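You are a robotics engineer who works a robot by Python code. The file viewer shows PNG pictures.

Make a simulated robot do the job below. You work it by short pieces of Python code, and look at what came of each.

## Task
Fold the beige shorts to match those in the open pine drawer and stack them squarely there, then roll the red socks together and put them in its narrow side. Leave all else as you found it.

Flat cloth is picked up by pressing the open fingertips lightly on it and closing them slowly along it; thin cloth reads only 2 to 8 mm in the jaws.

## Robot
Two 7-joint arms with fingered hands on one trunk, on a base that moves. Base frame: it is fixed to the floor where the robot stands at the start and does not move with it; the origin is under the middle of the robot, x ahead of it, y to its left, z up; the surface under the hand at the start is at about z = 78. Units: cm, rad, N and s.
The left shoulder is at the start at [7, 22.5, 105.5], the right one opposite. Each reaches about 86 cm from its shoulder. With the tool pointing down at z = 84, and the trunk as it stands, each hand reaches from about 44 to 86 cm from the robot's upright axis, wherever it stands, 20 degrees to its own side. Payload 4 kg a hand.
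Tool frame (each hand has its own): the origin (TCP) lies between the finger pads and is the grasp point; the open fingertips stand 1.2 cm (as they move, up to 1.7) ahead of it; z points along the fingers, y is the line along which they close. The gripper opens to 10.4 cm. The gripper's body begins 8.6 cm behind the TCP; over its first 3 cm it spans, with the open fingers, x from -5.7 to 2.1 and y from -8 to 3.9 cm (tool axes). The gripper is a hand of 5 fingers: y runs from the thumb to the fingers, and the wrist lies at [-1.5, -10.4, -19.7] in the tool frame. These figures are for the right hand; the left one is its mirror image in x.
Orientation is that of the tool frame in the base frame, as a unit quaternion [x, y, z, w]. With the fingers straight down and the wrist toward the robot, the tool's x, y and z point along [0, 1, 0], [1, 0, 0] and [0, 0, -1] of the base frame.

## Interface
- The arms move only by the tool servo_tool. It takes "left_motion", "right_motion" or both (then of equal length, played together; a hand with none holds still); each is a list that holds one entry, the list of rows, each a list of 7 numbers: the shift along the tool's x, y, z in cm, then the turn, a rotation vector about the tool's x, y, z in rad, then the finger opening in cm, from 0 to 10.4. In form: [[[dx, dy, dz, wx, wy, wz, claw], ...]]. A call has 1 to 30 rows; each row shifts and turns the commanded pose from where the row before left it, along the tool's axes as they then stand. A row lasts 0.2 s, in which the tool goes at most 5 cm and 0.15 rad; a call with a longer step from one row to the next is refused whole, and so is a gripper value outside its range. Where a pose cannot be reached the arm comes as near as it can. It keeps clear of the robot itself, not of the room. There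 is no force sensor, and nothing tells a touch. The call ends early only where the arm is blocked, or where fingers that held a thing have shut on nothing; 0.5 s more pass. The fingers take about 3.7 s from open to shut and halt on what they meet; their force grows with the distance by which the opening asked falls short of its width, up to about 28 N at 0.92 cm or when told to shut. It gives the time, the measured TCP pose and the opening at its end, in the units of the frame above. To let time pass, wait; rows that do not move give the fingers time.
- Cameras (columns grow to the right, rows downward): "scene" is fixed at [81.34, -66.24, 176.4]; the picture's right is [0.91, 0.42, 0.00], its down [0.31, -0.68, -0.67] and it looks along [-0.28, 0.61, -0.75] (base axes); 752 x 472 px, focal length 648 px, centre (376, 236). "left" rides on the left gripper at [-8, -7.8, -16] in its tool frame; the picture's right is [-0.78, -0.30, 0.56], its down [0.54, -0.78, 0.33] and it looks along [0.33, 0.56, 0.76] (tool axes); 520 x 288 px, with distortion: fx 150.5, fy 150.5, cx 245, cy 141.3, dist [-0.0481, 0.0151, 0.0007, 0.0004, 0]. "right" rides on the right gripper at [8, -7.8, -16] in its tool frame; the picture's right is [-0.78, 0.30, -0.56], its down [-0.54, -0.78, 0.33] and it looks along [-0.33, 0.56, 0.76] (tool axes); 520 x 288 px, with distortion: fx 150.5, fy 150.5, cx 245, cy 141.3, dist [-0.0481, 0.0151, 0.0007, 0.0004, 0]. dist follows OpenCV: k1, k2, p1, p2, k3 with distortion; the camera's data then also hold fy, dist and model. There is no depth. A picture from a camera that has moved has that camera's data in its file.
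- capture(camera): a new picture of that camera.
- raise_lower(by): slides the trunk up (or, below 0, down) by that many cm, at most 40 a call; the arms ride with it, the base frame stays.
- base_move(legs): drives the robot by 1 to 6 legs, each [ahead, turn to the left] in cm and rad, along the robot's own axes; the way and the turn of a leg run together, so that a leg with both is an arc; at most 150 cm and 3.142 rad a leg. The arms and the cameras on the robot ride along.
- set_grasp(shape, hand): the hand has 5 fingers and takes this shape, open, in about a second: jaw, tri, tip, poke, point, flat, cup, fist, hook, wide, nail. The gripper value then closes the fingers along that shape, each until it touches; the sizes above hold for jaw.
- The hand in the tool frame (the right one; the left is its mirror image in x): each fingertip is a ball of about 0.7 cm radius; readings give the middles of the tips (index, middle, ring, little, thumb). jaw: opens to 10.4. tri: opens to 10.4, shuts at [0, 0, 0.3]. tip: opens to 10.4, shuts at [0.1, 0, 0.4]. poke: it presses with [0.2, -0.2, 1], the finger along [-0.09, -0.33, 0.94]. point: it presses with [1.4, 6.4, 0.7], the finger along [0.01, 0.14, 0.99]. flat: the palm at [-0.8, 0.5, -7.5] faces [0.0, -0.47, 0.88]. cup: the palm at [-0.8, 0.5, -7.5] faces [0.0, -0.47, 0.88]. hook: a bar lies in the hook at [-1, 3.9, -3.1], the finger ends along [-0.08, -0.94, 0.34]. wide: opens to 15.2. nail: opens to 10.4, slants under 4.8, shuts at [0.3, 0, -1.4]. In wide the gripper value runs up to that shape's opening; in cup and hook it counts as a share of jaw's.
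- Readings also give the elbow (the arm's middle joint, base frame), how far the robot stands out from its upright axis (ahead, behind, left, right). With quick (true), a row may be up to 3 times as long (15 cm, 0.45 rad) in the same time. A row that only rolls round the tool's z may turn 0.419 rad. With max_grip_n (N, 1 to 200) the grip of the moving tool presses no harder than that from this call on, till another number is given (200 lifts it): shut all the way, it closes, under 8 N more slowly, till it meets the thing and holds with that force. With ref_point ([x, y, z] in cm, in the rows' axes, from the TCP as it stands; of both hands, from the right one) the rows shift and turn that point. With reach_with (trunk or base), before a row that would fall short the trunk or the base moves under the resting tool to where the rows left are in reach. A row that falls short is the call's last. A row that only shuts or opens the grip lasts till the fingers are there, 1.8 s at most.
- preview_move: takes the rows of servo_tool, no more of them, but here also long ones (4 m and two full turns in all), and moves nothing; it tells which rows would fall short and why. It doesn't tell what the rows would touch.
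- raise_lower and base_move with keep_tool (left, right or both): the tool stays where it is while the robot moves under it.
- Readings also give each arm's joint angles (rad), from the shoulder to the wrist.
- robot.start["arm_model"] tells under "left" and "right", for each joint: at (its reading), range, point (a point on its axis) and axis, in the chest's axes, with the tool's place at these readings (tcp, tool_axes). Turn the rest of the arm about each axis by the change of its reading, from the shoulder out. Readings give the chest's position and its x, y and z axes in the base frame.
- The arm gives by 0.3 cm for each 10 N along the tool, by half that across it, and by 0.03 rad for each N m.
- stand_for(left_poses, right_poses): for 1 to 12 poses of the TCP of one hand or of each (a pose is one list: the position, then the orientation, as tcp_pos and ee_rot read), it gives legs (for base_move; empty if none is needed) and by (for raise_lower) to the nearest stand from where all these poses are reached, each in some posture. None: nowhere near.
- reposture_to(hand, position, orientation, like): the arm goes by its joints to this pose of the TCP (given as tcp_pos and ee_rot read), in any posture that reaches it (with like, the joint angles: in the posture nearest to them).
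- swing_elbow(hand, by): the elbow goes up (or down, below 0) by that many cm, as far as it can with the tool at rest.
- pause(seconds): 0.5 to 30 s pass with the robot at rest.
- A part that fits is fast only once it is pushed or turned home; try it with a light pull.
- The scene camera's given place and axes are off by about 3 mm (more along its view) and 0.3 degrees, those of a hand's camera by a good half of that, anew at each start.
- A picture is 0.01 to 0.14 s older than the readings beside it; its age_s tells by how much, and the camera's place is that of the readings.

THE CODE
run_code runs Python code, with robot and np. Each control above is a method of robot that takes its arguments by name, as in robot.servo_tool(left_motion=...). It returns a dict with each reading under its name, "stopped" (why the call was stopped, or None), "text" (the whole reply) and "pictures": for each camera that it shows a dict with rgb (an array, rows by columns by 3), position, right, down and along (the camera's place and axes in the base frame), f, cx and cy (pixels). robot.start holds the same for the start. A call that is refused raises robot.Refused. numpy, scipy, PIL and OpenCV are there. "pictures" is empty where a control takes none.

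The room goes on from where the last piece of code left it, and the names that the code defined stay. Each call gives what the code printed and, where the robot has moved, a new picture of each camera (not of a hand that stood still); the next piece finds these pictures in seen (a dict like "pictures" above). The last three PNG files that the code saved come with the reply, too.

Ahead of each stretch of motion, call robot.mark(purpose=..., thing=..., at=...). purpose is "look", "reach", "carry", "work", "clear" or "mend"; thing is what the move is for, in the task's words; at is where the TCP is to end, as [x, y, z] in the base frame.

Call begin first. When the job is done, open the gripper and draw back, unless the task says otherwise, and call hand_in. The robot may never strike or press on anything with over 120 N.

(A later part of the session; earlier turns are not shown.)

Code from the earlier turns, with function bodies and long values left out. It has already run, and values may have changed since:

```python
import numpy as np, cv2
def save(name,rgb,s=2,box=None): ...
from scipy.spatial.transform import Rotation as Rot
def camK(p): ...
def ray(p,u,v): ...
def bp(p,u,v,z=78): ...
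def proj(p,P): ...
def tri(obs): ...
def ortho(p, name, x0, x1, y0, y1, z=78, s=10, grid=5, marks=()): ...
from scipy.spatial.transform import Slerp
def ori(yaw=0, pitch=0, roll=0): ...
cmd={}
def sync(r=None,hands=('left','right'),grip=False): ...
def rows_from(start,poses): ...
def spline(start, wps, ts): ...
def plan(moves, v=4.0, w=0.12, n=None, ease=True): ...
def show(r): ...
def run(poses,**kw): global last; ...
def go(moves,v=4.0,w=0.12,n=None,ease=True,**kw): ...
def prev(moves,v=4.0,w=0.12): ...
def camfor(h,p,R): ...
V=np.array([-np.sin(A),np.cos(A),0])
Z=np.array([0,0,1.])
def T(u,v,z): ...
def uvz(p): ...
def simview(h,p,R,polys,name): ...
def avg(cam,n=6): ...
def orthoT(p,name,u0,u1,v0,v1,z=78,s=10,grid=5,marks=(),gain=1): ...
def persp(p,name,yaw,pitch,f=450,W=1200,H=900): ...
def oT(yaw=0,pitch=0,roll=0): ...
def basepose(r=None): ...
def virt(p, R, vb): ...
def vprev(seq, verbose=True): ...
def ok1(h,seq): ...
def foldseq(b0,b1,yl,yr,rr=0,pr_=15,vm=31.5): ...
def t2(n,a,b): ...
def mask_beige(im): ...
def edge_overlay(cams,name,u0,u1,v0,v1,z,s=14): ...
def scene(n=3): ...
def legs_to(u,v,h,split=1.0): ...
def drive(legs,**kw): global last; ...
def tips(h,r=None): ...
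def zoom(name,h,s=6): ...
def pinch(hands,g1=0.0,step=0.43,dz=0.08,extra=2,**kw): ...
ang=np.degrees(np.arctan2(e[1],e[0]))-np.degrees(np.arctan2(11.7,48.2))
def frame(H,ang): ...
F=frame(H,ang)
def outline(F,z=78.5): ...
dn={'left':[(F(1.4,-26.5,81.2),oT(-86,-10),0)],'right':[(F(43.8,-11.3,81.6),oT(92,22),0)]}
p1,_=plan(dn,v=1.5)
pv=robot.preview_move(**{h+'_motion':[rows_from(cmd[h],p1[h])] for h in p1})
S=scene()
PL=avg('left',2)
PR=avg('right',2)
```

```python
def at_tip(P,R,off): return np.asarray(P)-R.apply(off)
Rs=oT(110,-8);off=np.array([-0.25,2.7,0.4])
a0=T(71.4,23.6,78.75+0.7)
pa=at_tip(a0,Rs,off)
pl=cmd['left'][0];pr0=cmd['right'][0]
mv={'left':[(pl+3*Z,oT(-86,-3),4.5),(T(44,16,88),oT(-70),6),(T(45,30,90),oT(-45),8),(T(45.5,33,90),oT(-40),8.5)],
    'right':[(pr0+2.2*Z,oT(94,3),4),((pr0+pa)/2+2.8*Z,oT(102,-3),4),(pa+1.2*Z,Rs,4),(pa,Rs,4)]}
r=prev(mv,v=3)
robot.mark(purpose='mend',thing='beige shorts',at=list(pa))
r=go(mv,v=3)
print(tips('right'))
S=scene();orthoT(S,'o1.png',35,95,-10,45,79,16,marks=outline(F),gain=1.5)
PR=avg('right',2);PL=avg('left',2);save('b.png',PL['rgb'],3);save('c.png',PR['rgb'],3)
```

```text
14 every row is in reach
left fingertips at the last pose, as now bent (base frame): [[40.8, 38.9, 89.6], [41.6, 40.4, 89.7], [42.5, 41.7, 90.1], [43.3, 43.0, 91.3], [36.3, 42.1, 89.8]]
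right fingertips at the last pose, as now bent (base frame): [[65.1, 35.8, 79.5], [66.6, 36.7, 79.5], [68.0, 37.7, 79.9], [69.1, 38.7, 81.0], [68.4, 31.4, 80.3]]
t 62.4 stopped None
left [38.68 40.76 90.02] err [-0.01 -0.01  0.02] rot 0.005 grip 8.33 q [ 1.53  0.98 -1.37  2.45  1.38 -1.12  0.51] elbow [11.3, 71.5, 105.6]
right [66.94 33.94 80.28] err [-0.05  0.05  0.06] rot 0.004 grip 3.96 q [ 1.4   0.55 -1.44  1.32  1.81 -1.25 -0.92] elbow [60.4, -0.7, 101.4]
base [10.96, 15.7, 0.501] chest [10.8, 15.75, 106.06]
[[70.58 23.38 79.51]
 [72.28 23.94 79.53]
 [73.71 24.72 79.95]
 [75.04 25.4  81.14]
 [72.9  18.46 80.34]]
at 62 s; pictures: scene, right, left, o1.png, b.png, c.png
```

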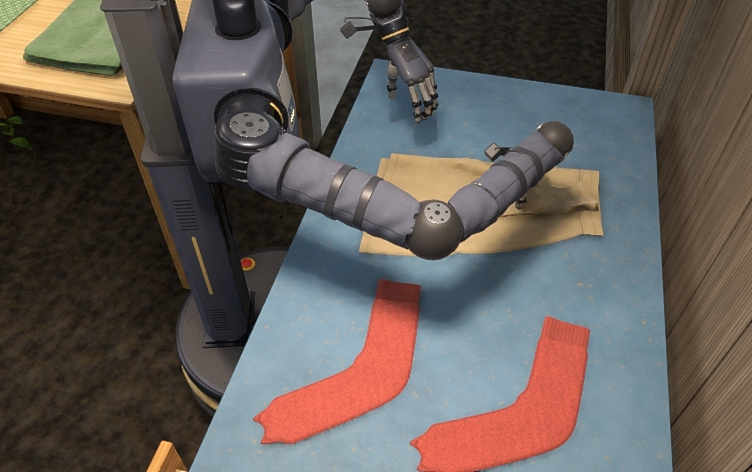

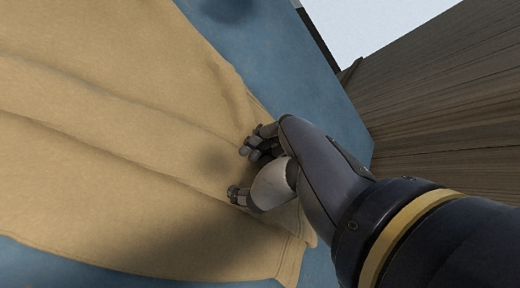

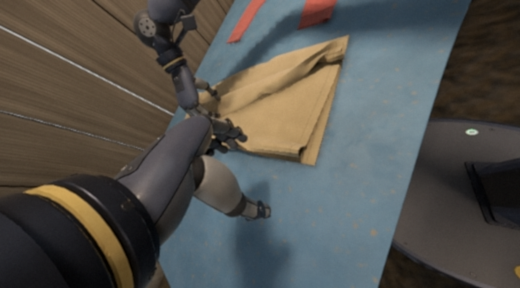

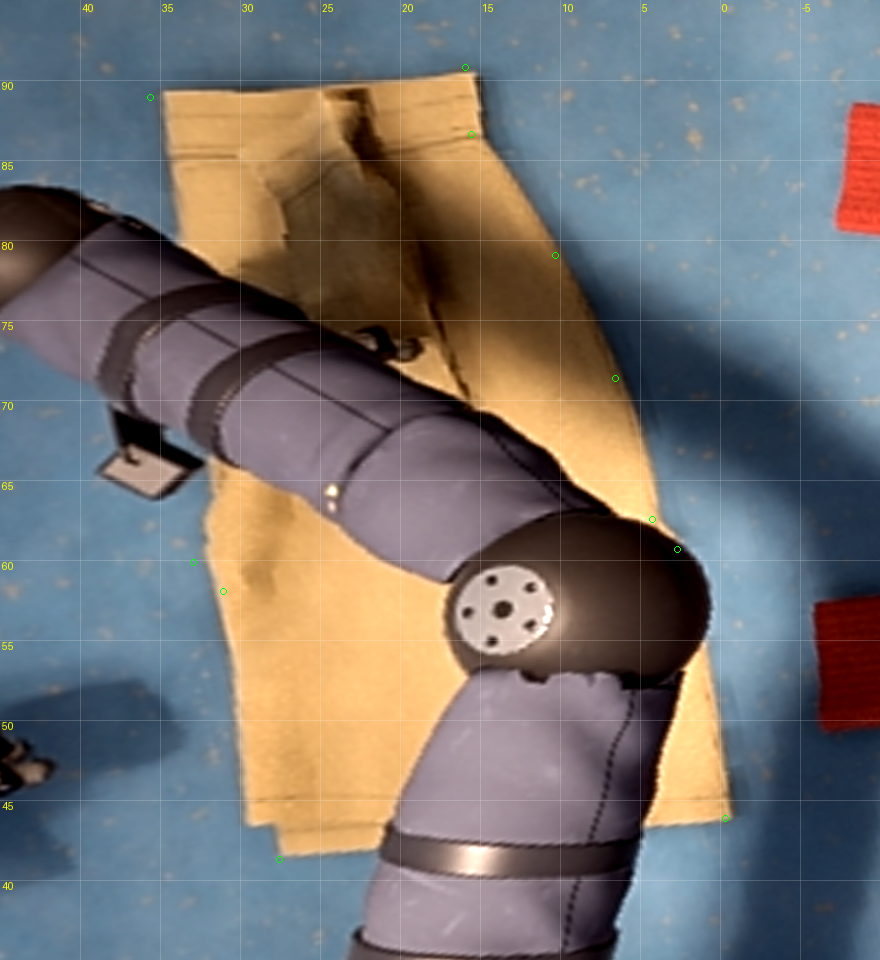

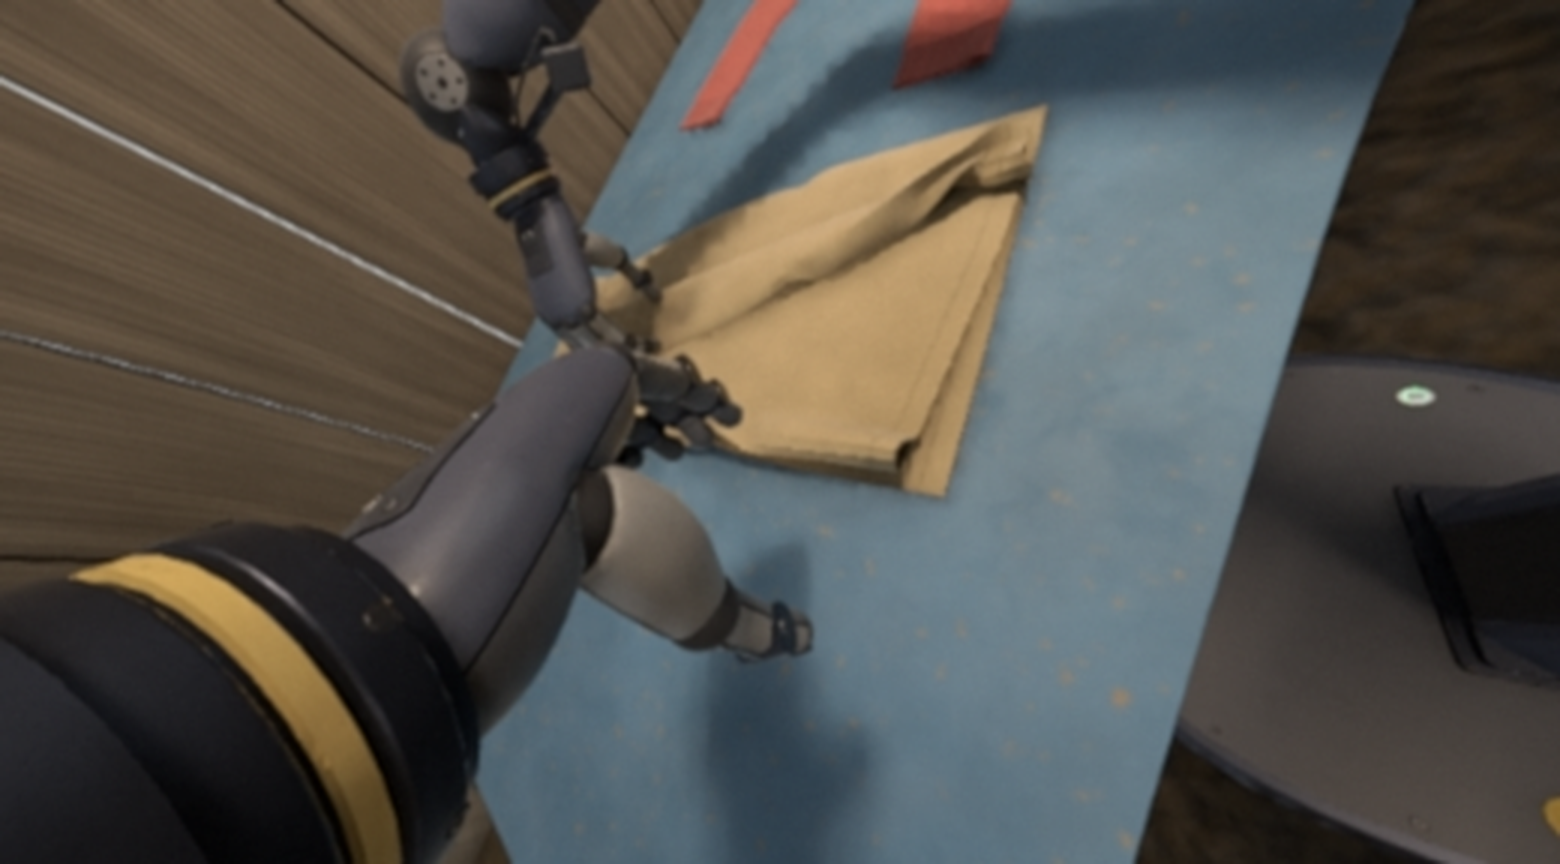

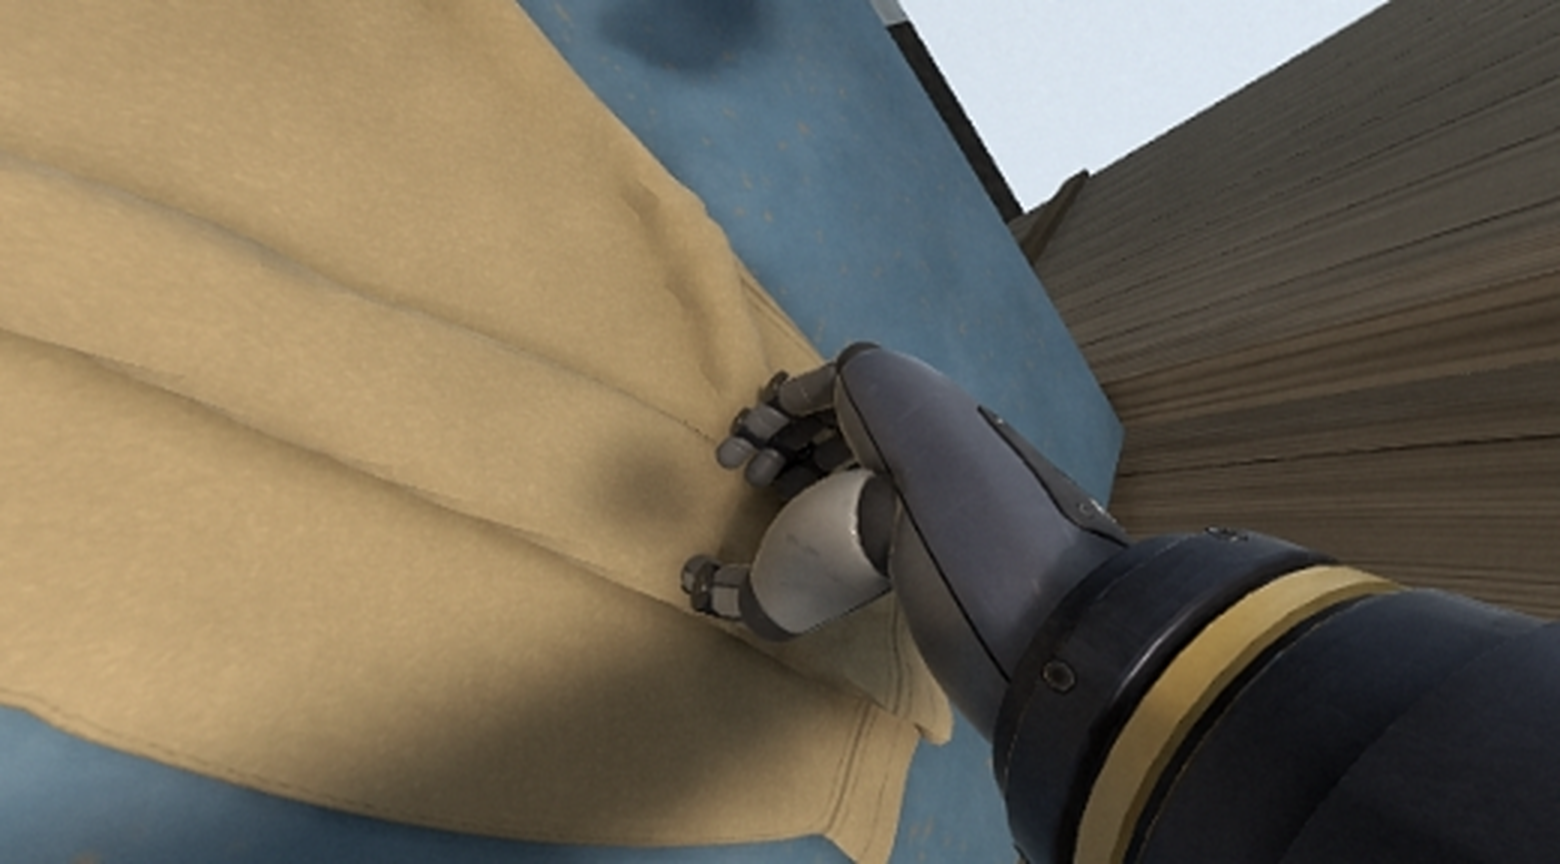

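```python
dsw=T(0.37,-0.93,0)
pb=cmd['right'][0]+6*dsw-0.05*Z
robot.mark(purpose='mend',thing='beige shorts',at=list(pb))
r=go({'right':[(pb,Rs,4)]},v=0.9)
print(tips('right'))
S=scene();orthoT(S,'o1.png',35,95,-10,45,79,16,marks=outline(F),gain=1.5)
PR=avg('right',2);PL=avg('left',2);save('b.png',PL['rgb'],5,(170,10,370,190));save('c.png',PR['rgb'],3)
```

```text
t 64.5 stopped None
left [38.67 40.74 90.02] err [-0.02 -0.03  0.02] rot 0.005 grip 8.33 q [ 1.53  0.98 -1.37  2.45  1.38 -1.12  0.51] elbow [11.4, 71.5, 105.6]
right [70.17 28.88 80.25] err [-0.02  0.07  0.08] rot 0.006 grip 3.91 q [ 1.38  0.65 -1.4   1.3   1.84 -1.3  -1.03] elbow [60.2, -4.1, 101.2]
base [10.96, 15.7, 0.501] chest [10.81, 15.74, 106.06]
[[72.83 17.82 79.49]
 [74.53 18.38 79.5 ]
 [75.97 19.15 79.93]
 [77.3  19.83 81.12]
 [75.14 12.89 80.3 ]]
at 65 s; pictures: scene, right, o1.png, b.png, c.png
```

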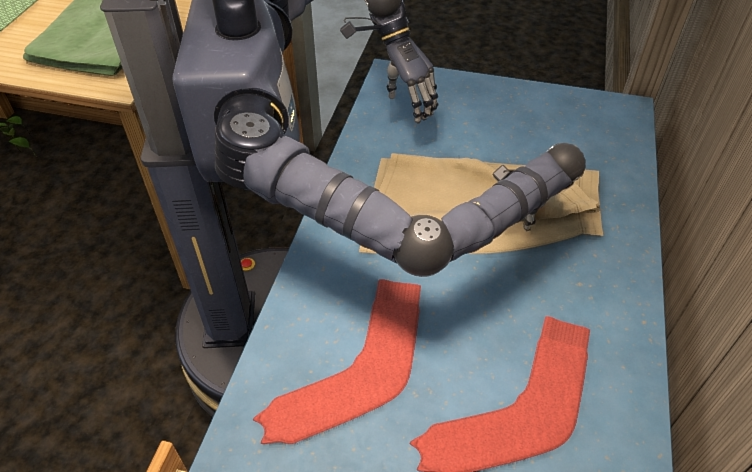

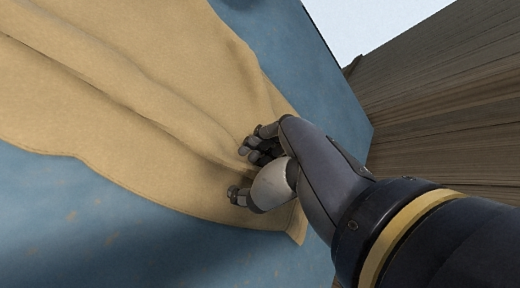

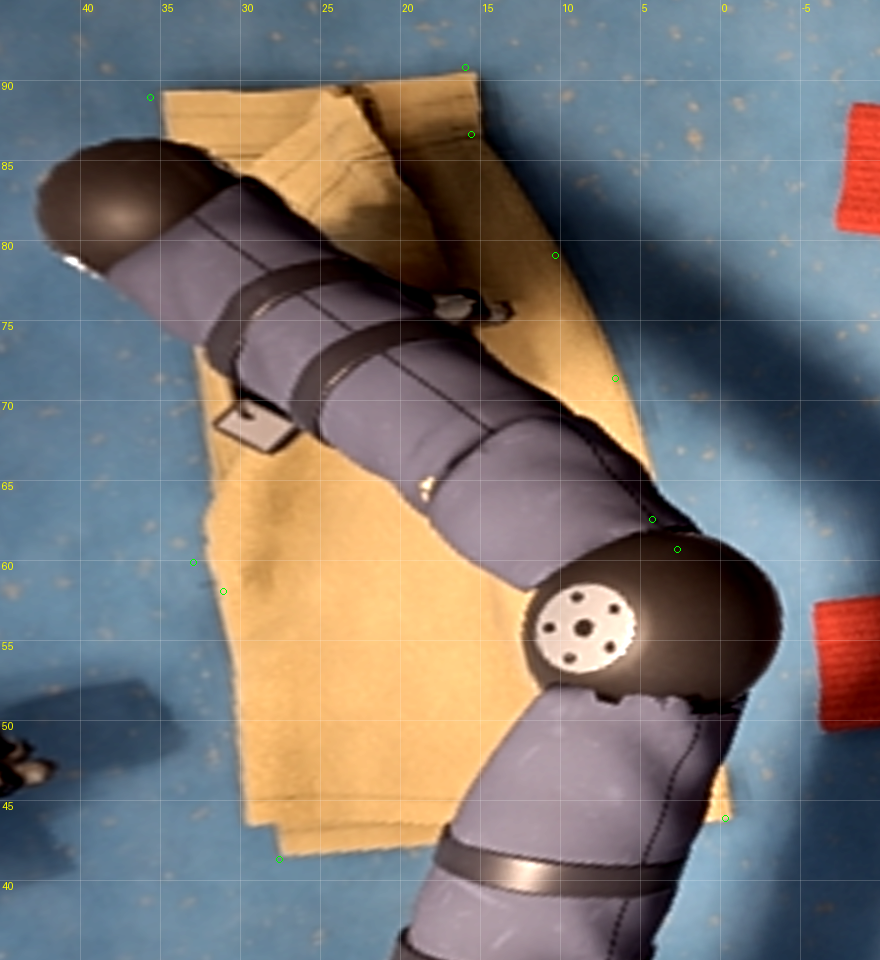

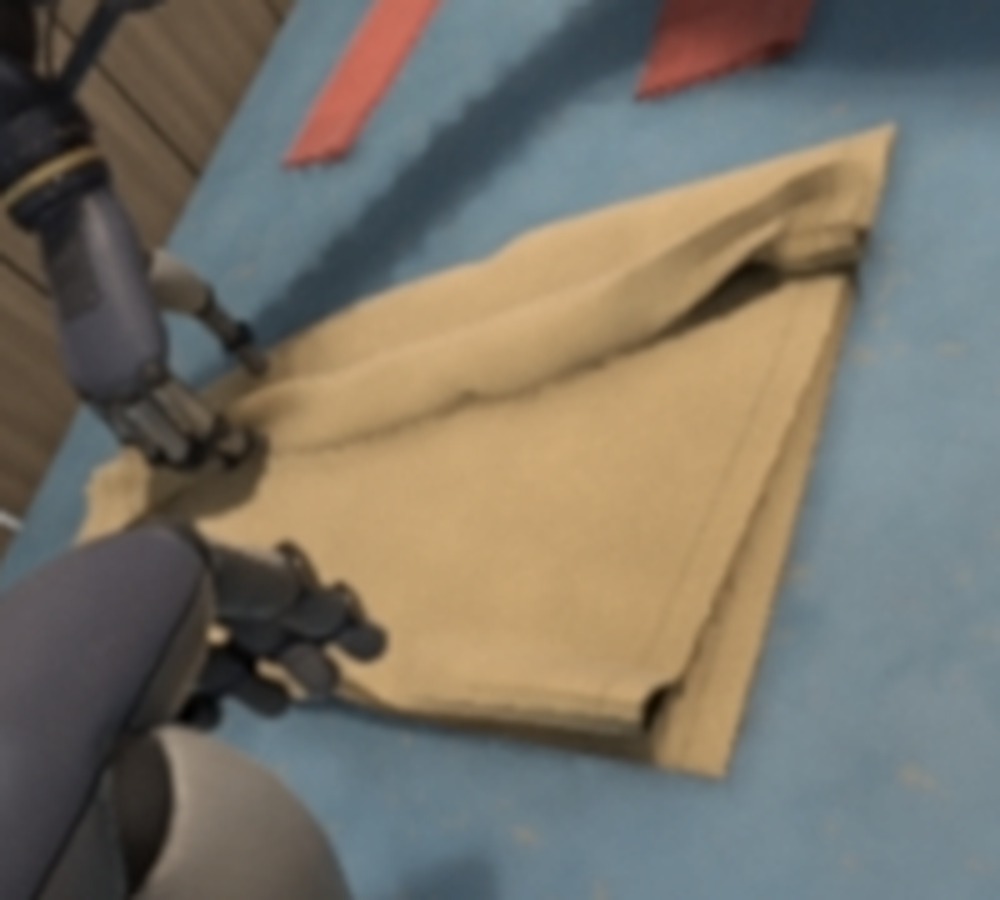

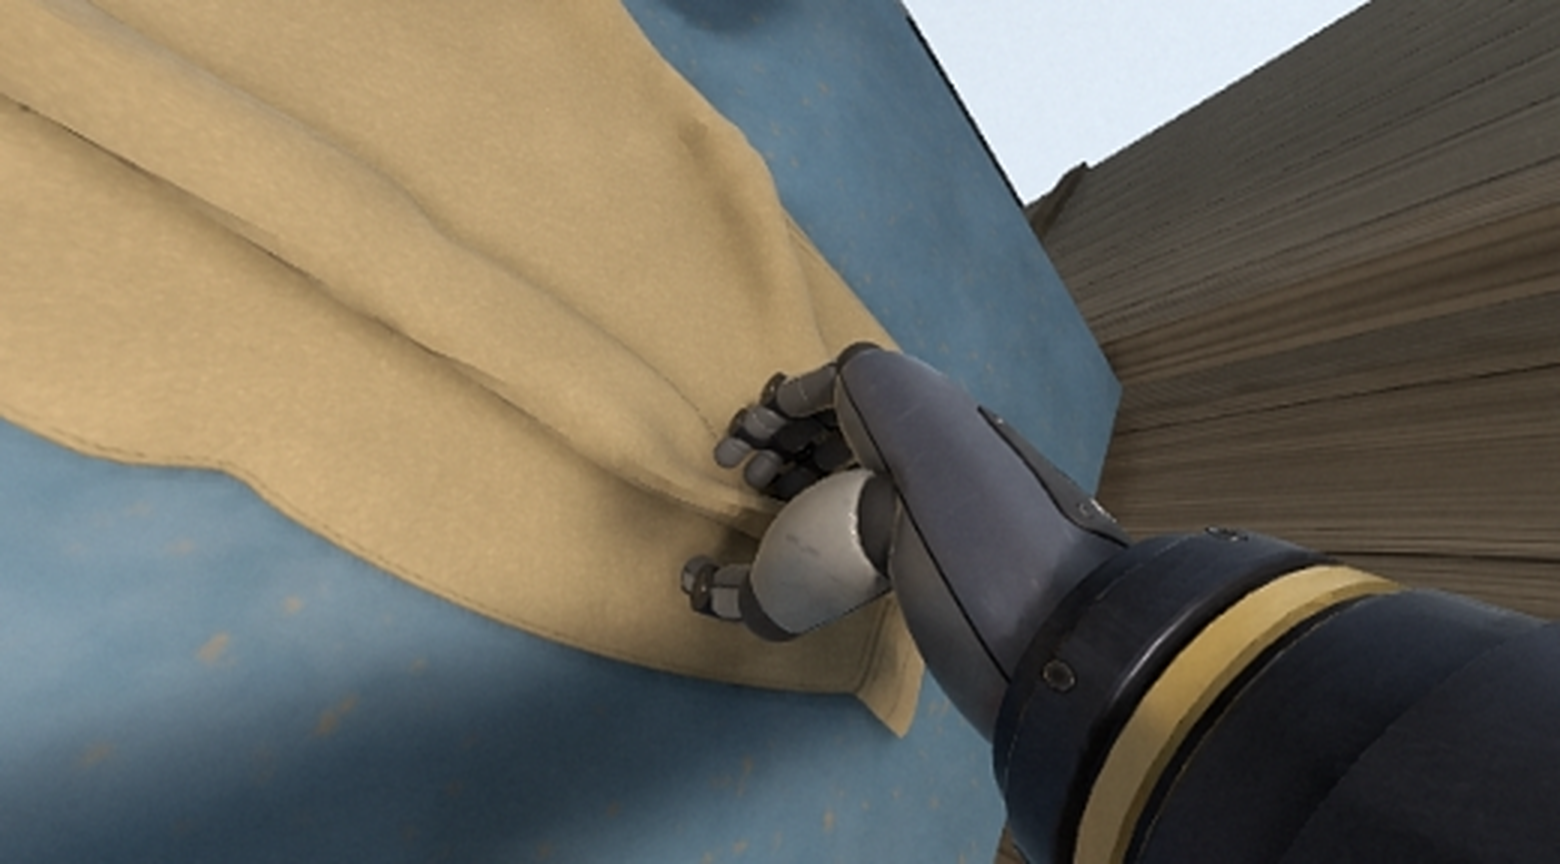

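```python
p=cmd['right'][0]
pb=p+10.8*T(0.3,-0.954,0)-0.05*Z
robot.mark(purpose='mend',thing='beige shorts',at=list(pb))
r=go({'right':[(pb,Rs,4)]},v=1.1)
print(tips('right'))
S=scene();orthoT(S,'o1.png',35,95,-10,45,79,16,marks=outline(F),gain=1.5)
PR=avg('right',2);PL=avg('left',2);save('b.png',PL['rgb'],5,(170,10,370,190));save('c.png',PR['rgb'],3)
```

```text
t 67.4 stopped None
left [38.68 40.73 90.02] err [-0.01 -0.04  0.02] rot 0.005 grip 8.33 q [ 1.53  0.98 -1.37  2.45  1.38 -1.12  0.51] elbow [11.4, 71.5, 105.6]
right [75.24 19.24 80.12] err [-0.02 -0.04 -0.  ] rot 0.006 grip 4.06 q [ 1.36  0.81 -1.36  1.22  1.89 -1.4  -1.25] elbow [59.2, -9.4, 101.4]
base [10.96, 15.7, 0.501] chest [10.82, 15.73, 106.02]
[[75.89  7.39 79.27]
 [77.75  7.97 79.37]
 [79.19  8.75 79.8 ]
 [80.52  9.42 80.99]
 [78.36  2.49 80.17]]
at 67 s; pictures: scene, right, o1.png, b.png, c.png
```

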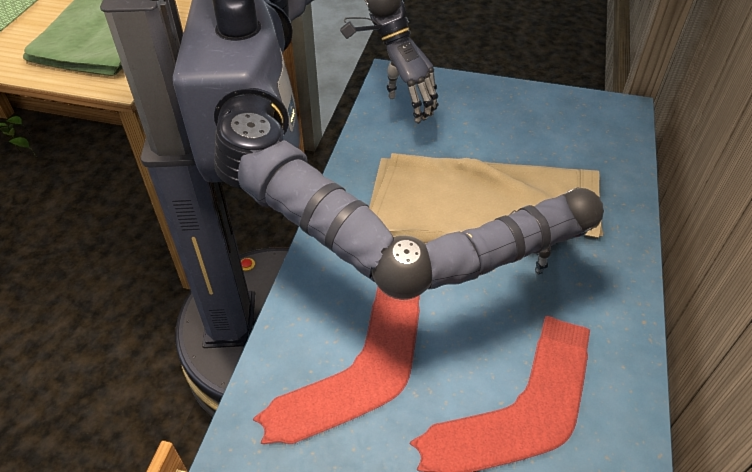

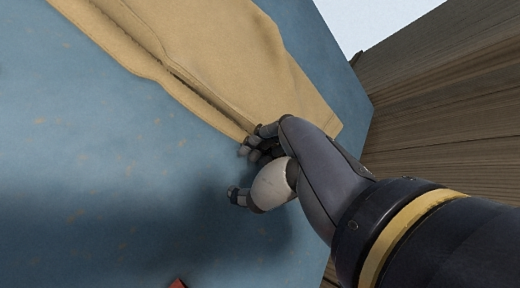

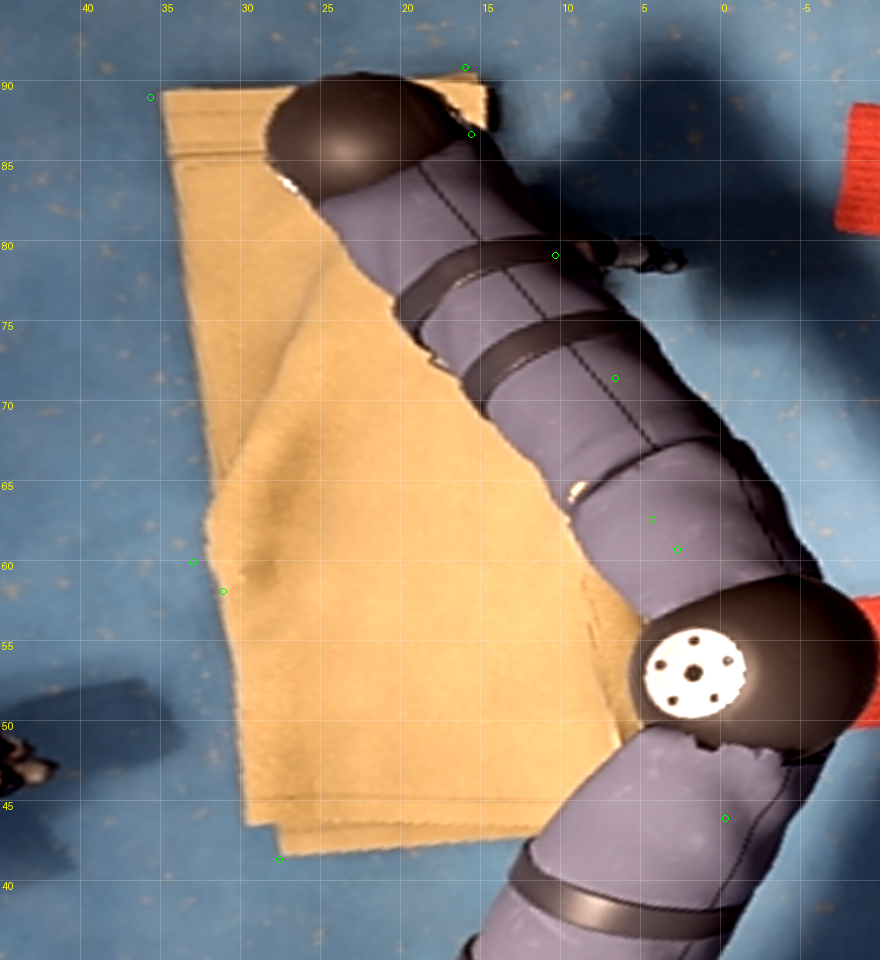

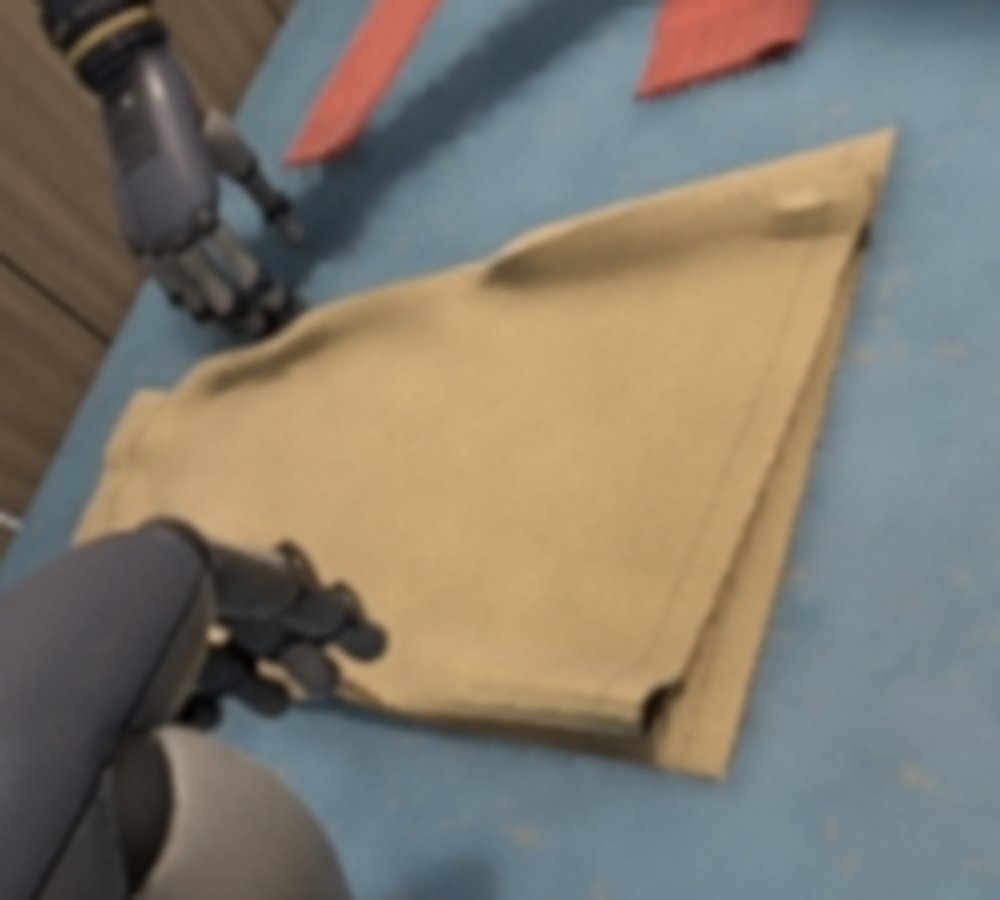

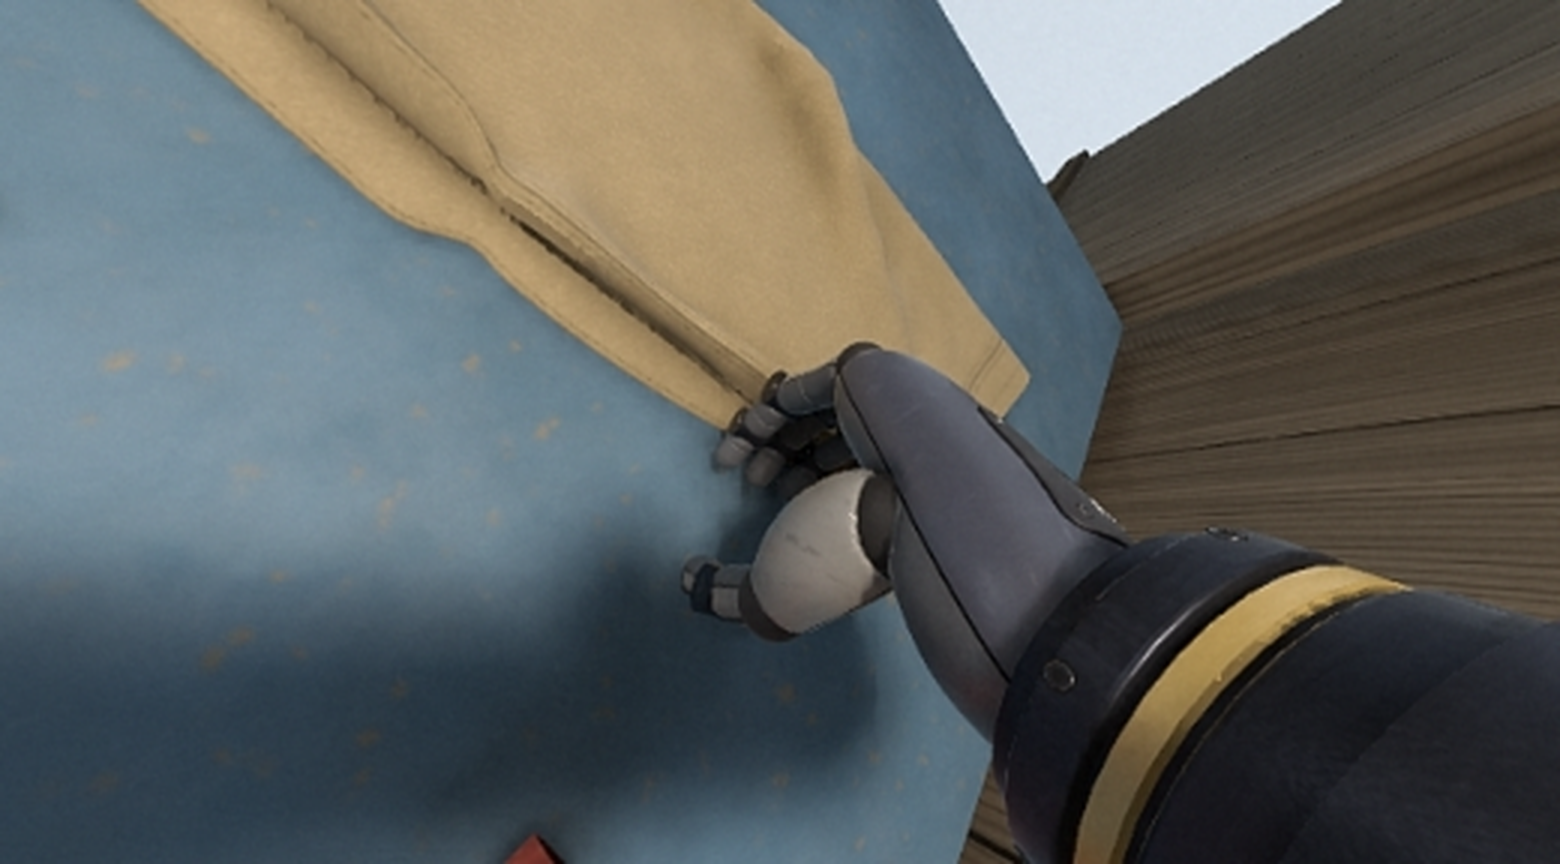

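```python
orthoT(PR,'o2.png',40,95,-8,40,79,18,marks=outline(F),gain=1.5)
orthoT(PL,'o3.png',38,95,-8,40,79,18,marks=outline(F),gain=1.5)
print(tri([(PR,490/3,170/3),(PL,170+487/5,10+268/5)]))
X,e=tri([(PR,490/3,170/3),(PL,170+487/5,10+268/5)]);print(uvz(X))
```

```text
(array([58.53, 17.57, 79.57]), [0.06, 0.06])
[60.76  6.55 79.57]
at 67 s; pictures: o2.png, o3.png
```

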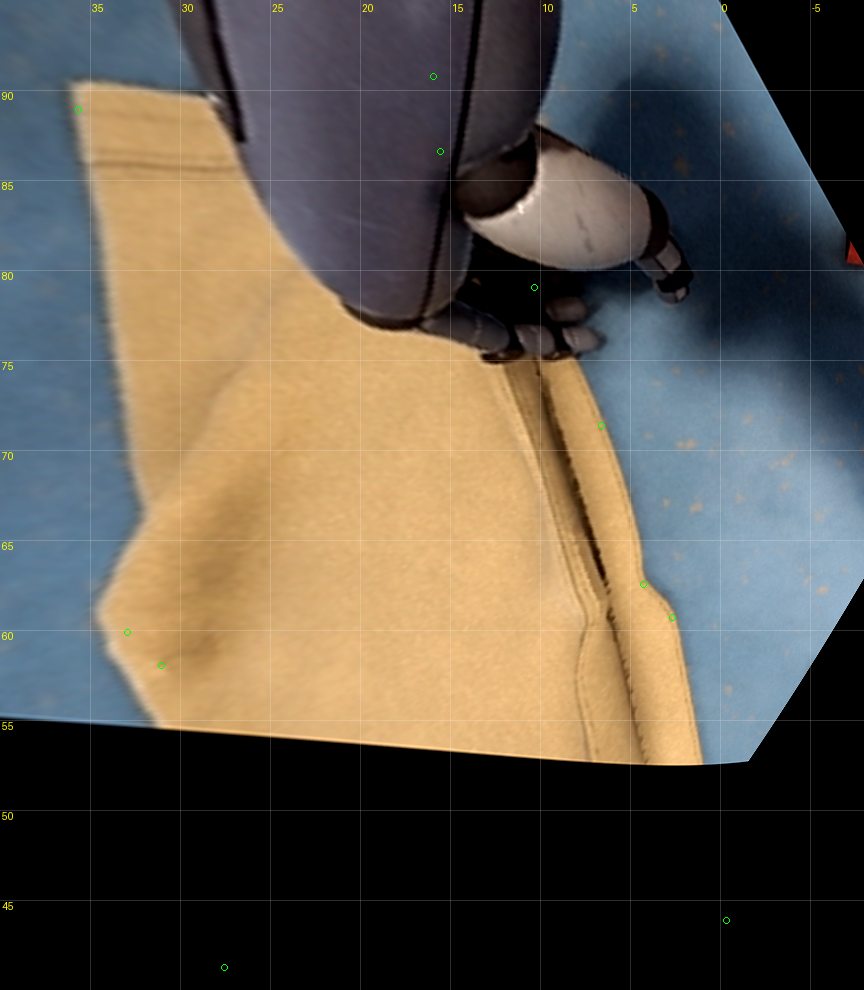

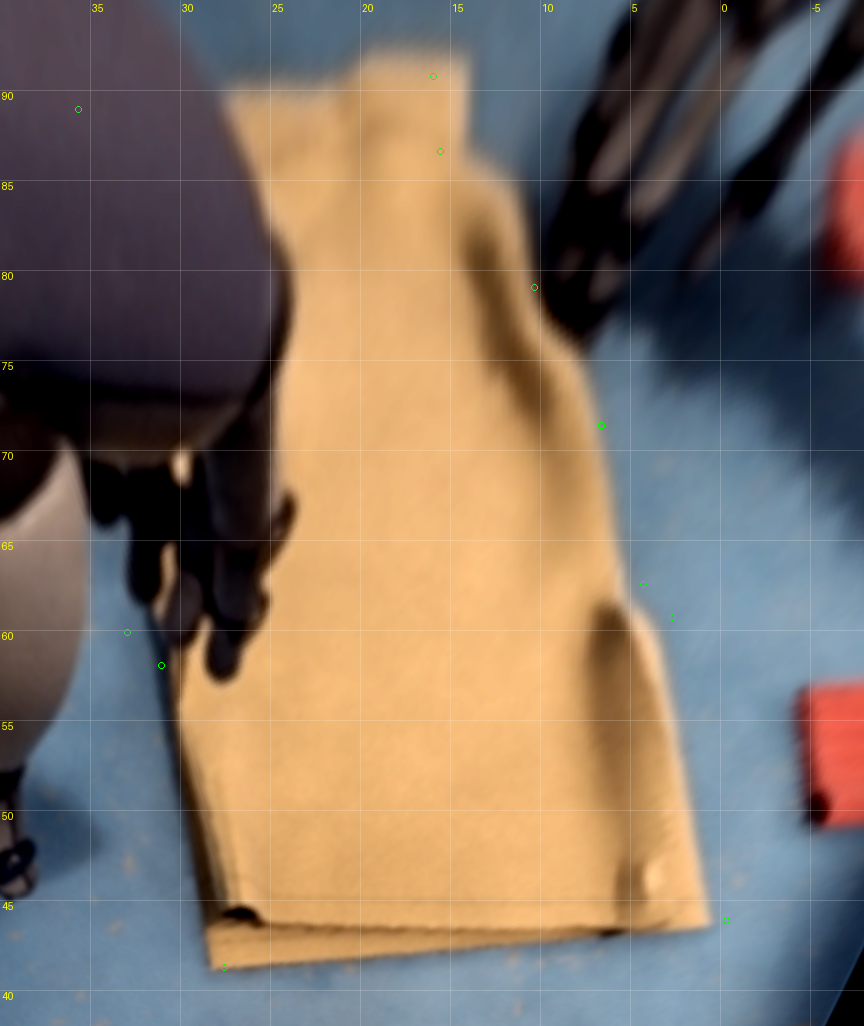

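```python
RL=oT(ang-8,1.5,-5);RR=oT(ang,1.5,8);GB=9.5
bl=F(20.3,-5.2,83);br=T(63.5,8.3,83)
print(uvz(bl),uvz(br))
p=cmd['right'][0]
mv={'left':[(T(50,32.5,89),oT(-28),9),(T(57,30.5,86.5),oT(-12,1,-3),GB),(bl,RL,GB)],
    'right':[(p+3*Z-1*V,oT(100,-5),5),(T(68,4,87),oT(45,0,5),8),(br,RR,GB)]}
r=prev(mv)
if 'fall short' not in r['text']:
    robot.mark(purpose='reach',thing='beige shorts',at=list(bl))
    r=go(mv)
    print(tips('left'));print(tips('right'))
    PRo=PR;PR=avg('right',3);PL=avg('left',3);S=scene()
    orthoT(PR,'o2.png',40,95,-5,40,79,20,marks=list(tips('right')),gain=1.5)
    orthoT(PL,'o3.png',40,95,-5,40,79,20,marks=list(tips('left'))+list(tips('right')),gain=1.5)
    orthoT(S,'o1.png',40,95,-5,40,79,20,marks=list(tips('left'))+list(tips('right')),gain=1.5)
```

```text
[61.62 27.84 83.  ] [63.5  8.3 83. ]
18 every row is in reach
left fingertips at the last pose, as now bent (base frame): [[60.5, 38.6, 82.8], [60.2, 40.4, 82.7], [60.1, 42.1, 82.9], [59.6, 43.6, 84.3], [50.6, 37.9, 82.6]]
right fingertips at the last pose, as now bent (base frame): [[63.3, 21.2, 82.8], [63.8, 19.5, 82.5], [64.3, 17.8, 82.7], [64.8, 16.3, 83.6], [58.2, 19.0, 82.6]]
t 71.5 stopped None
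left [55.51 38.67 83.09] err [0.03 0.01 0.09] rot 0.002 grip 9.36 q [ 1.39  0.5  -1.49  2.    0.83 -1.29  1.23] elbow [25.6, 65.2, 100.8]
right [60.83 19.76 82.98] err [-0.08 -0.03 -0.02] rot 0.007 grip 9.38 q [ 1.34  1.1  -1.47  2.38  0.75 -1.41  1.6 ] elbow [55.6, -18.1, 102.3]
base [10.96, 15.7, 0.501] chest [10.82, 15.74, 105.98]
[[66.97 27.04 82.93]
 [67.06 28.69 82.79]
 [67.26 30.37 83.06]
 [67.24 32.06 84.56]
 [56.16 28.09 82.7 ]]
[[68.8   9.33 82.82]
 [68.88  7.7  82.63]
 [69.13  6.02 82.72]
 [68.94  4.36 84.11]
 [57.83  7.87 82.49]]
at 71 s; pictures: scene, right, left, o2.png, o3.png, o1.png
```

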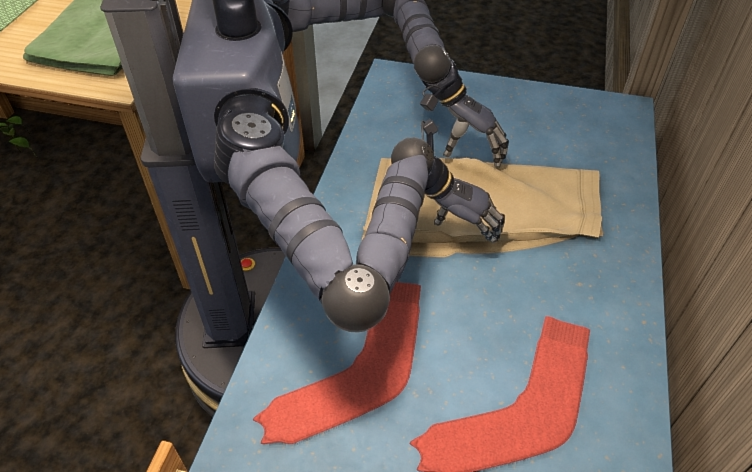

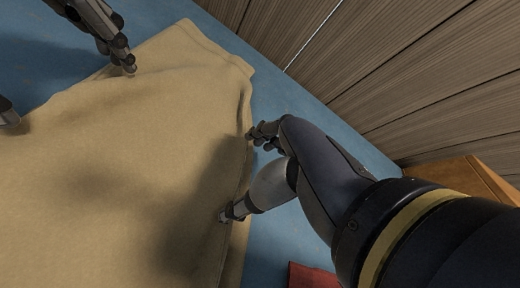

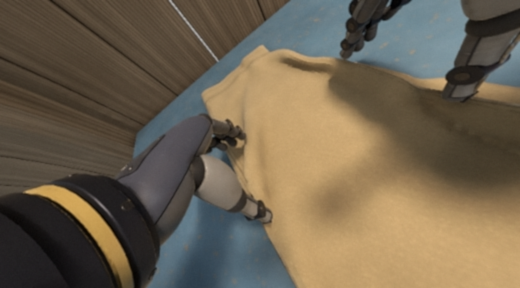

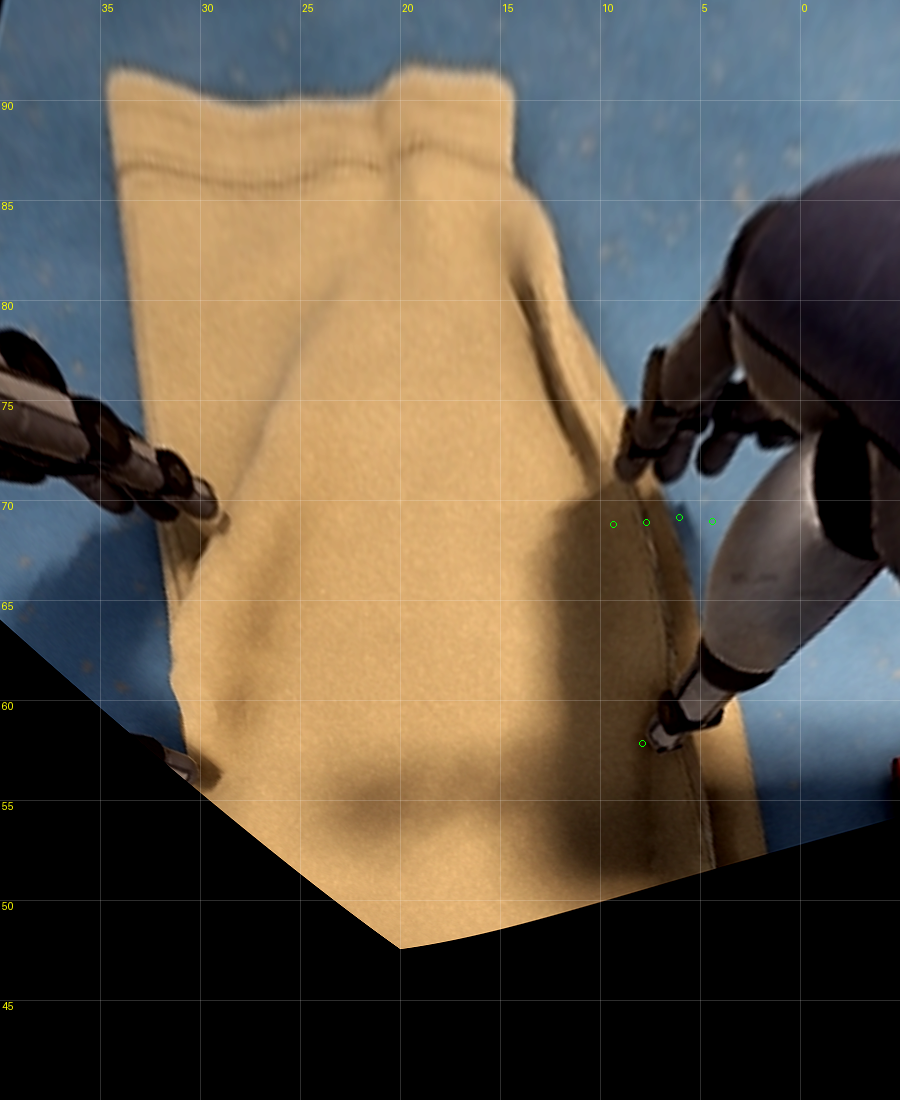

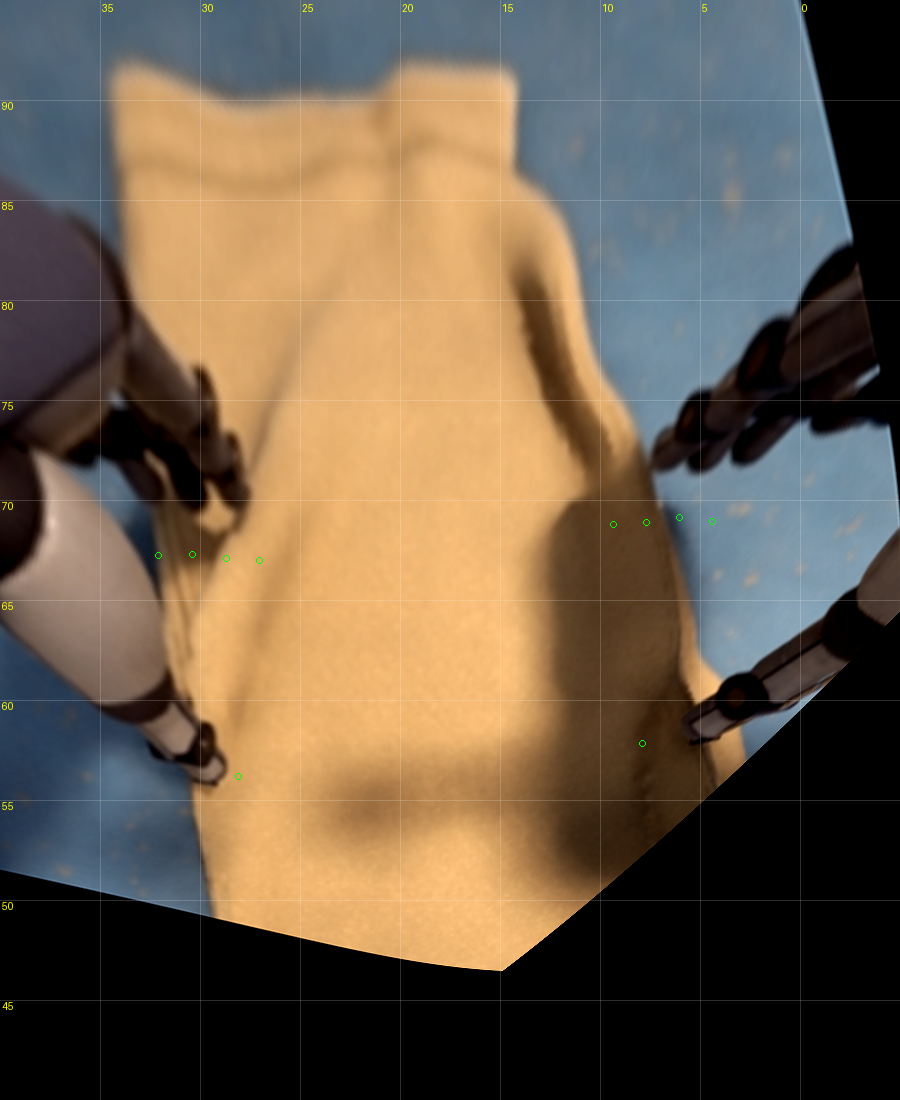

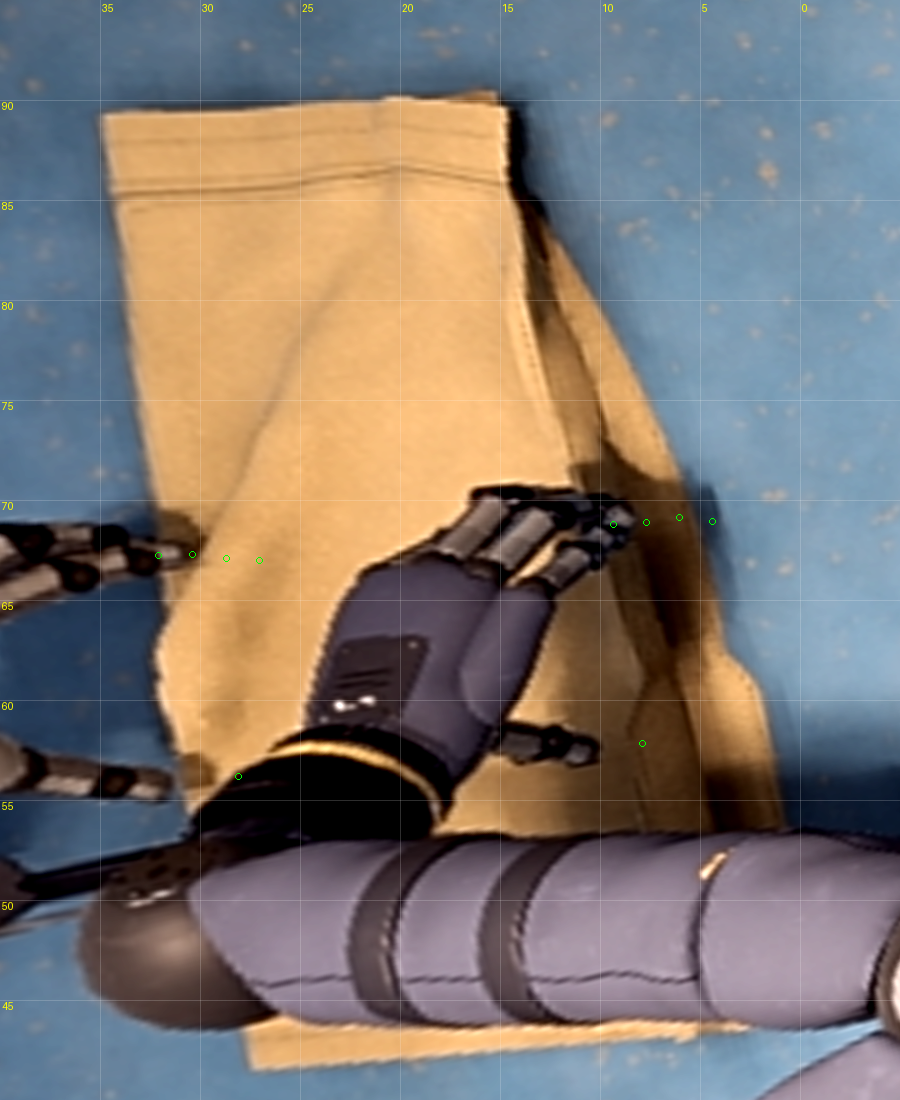

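```python
RR=oT(ang,-0.3,8)
bl=T(61.6,27.7,79.35);br=T(63.5,7.85,79.3)
robot.mark(purpose='reach',thing='beige shorts',at=list(bl))
r=go({'left':[(bl+1*Z,RL,GB),(bl,RL,GB)],'right':[(br+1.6*Z,RR,GB),(br,RR,GB)]},v=0.9)
print(tips('left'));print(tips('right'))
PR=zoom('b.png','right');PL=zoom('a.png','left');S=scene();save('c.png',S['rgb'],6,(400,130,560,270))
```

```text
t 73.2 stopped None
left [55.49 38.49 79.56] err [ 0.   -0.02  0.21] rot 0.005 grip 9.31 q [ 1.33  0.49 -1.54  1.97  0.75 -1.24  1.25] elbow [25.4, 64.9, 99.0]
right [60.96 19.36 79.49] err [-0.03  0.02  0.19] rot 0.008 grip 9.36 q [ 1.26  1.11 -1.51  2.34  0.67 -1.34  1.6 ] elbow [55.2, -18.4, 101.1]
base [10.96, 15.7, 0.501] chest [10.75, 15.72, 106.02]
[[66.91 26.85 79.41]
 [67.01 28.5  79.27]
 [67.22 30.18 79.54]
 [67.2  31.87 81.03]
 [56.03 28.09 79.1 ]]
[[68.84  8.96 79.19]
 [68.93  7.32 79.01]
 [69.2   5.65 79.11]
 [69.06  4.   80.51]
 [58.02  7.33 79.16]]
at 73 s; pictures: scene, right, left, b.png, a.png, c.png
```

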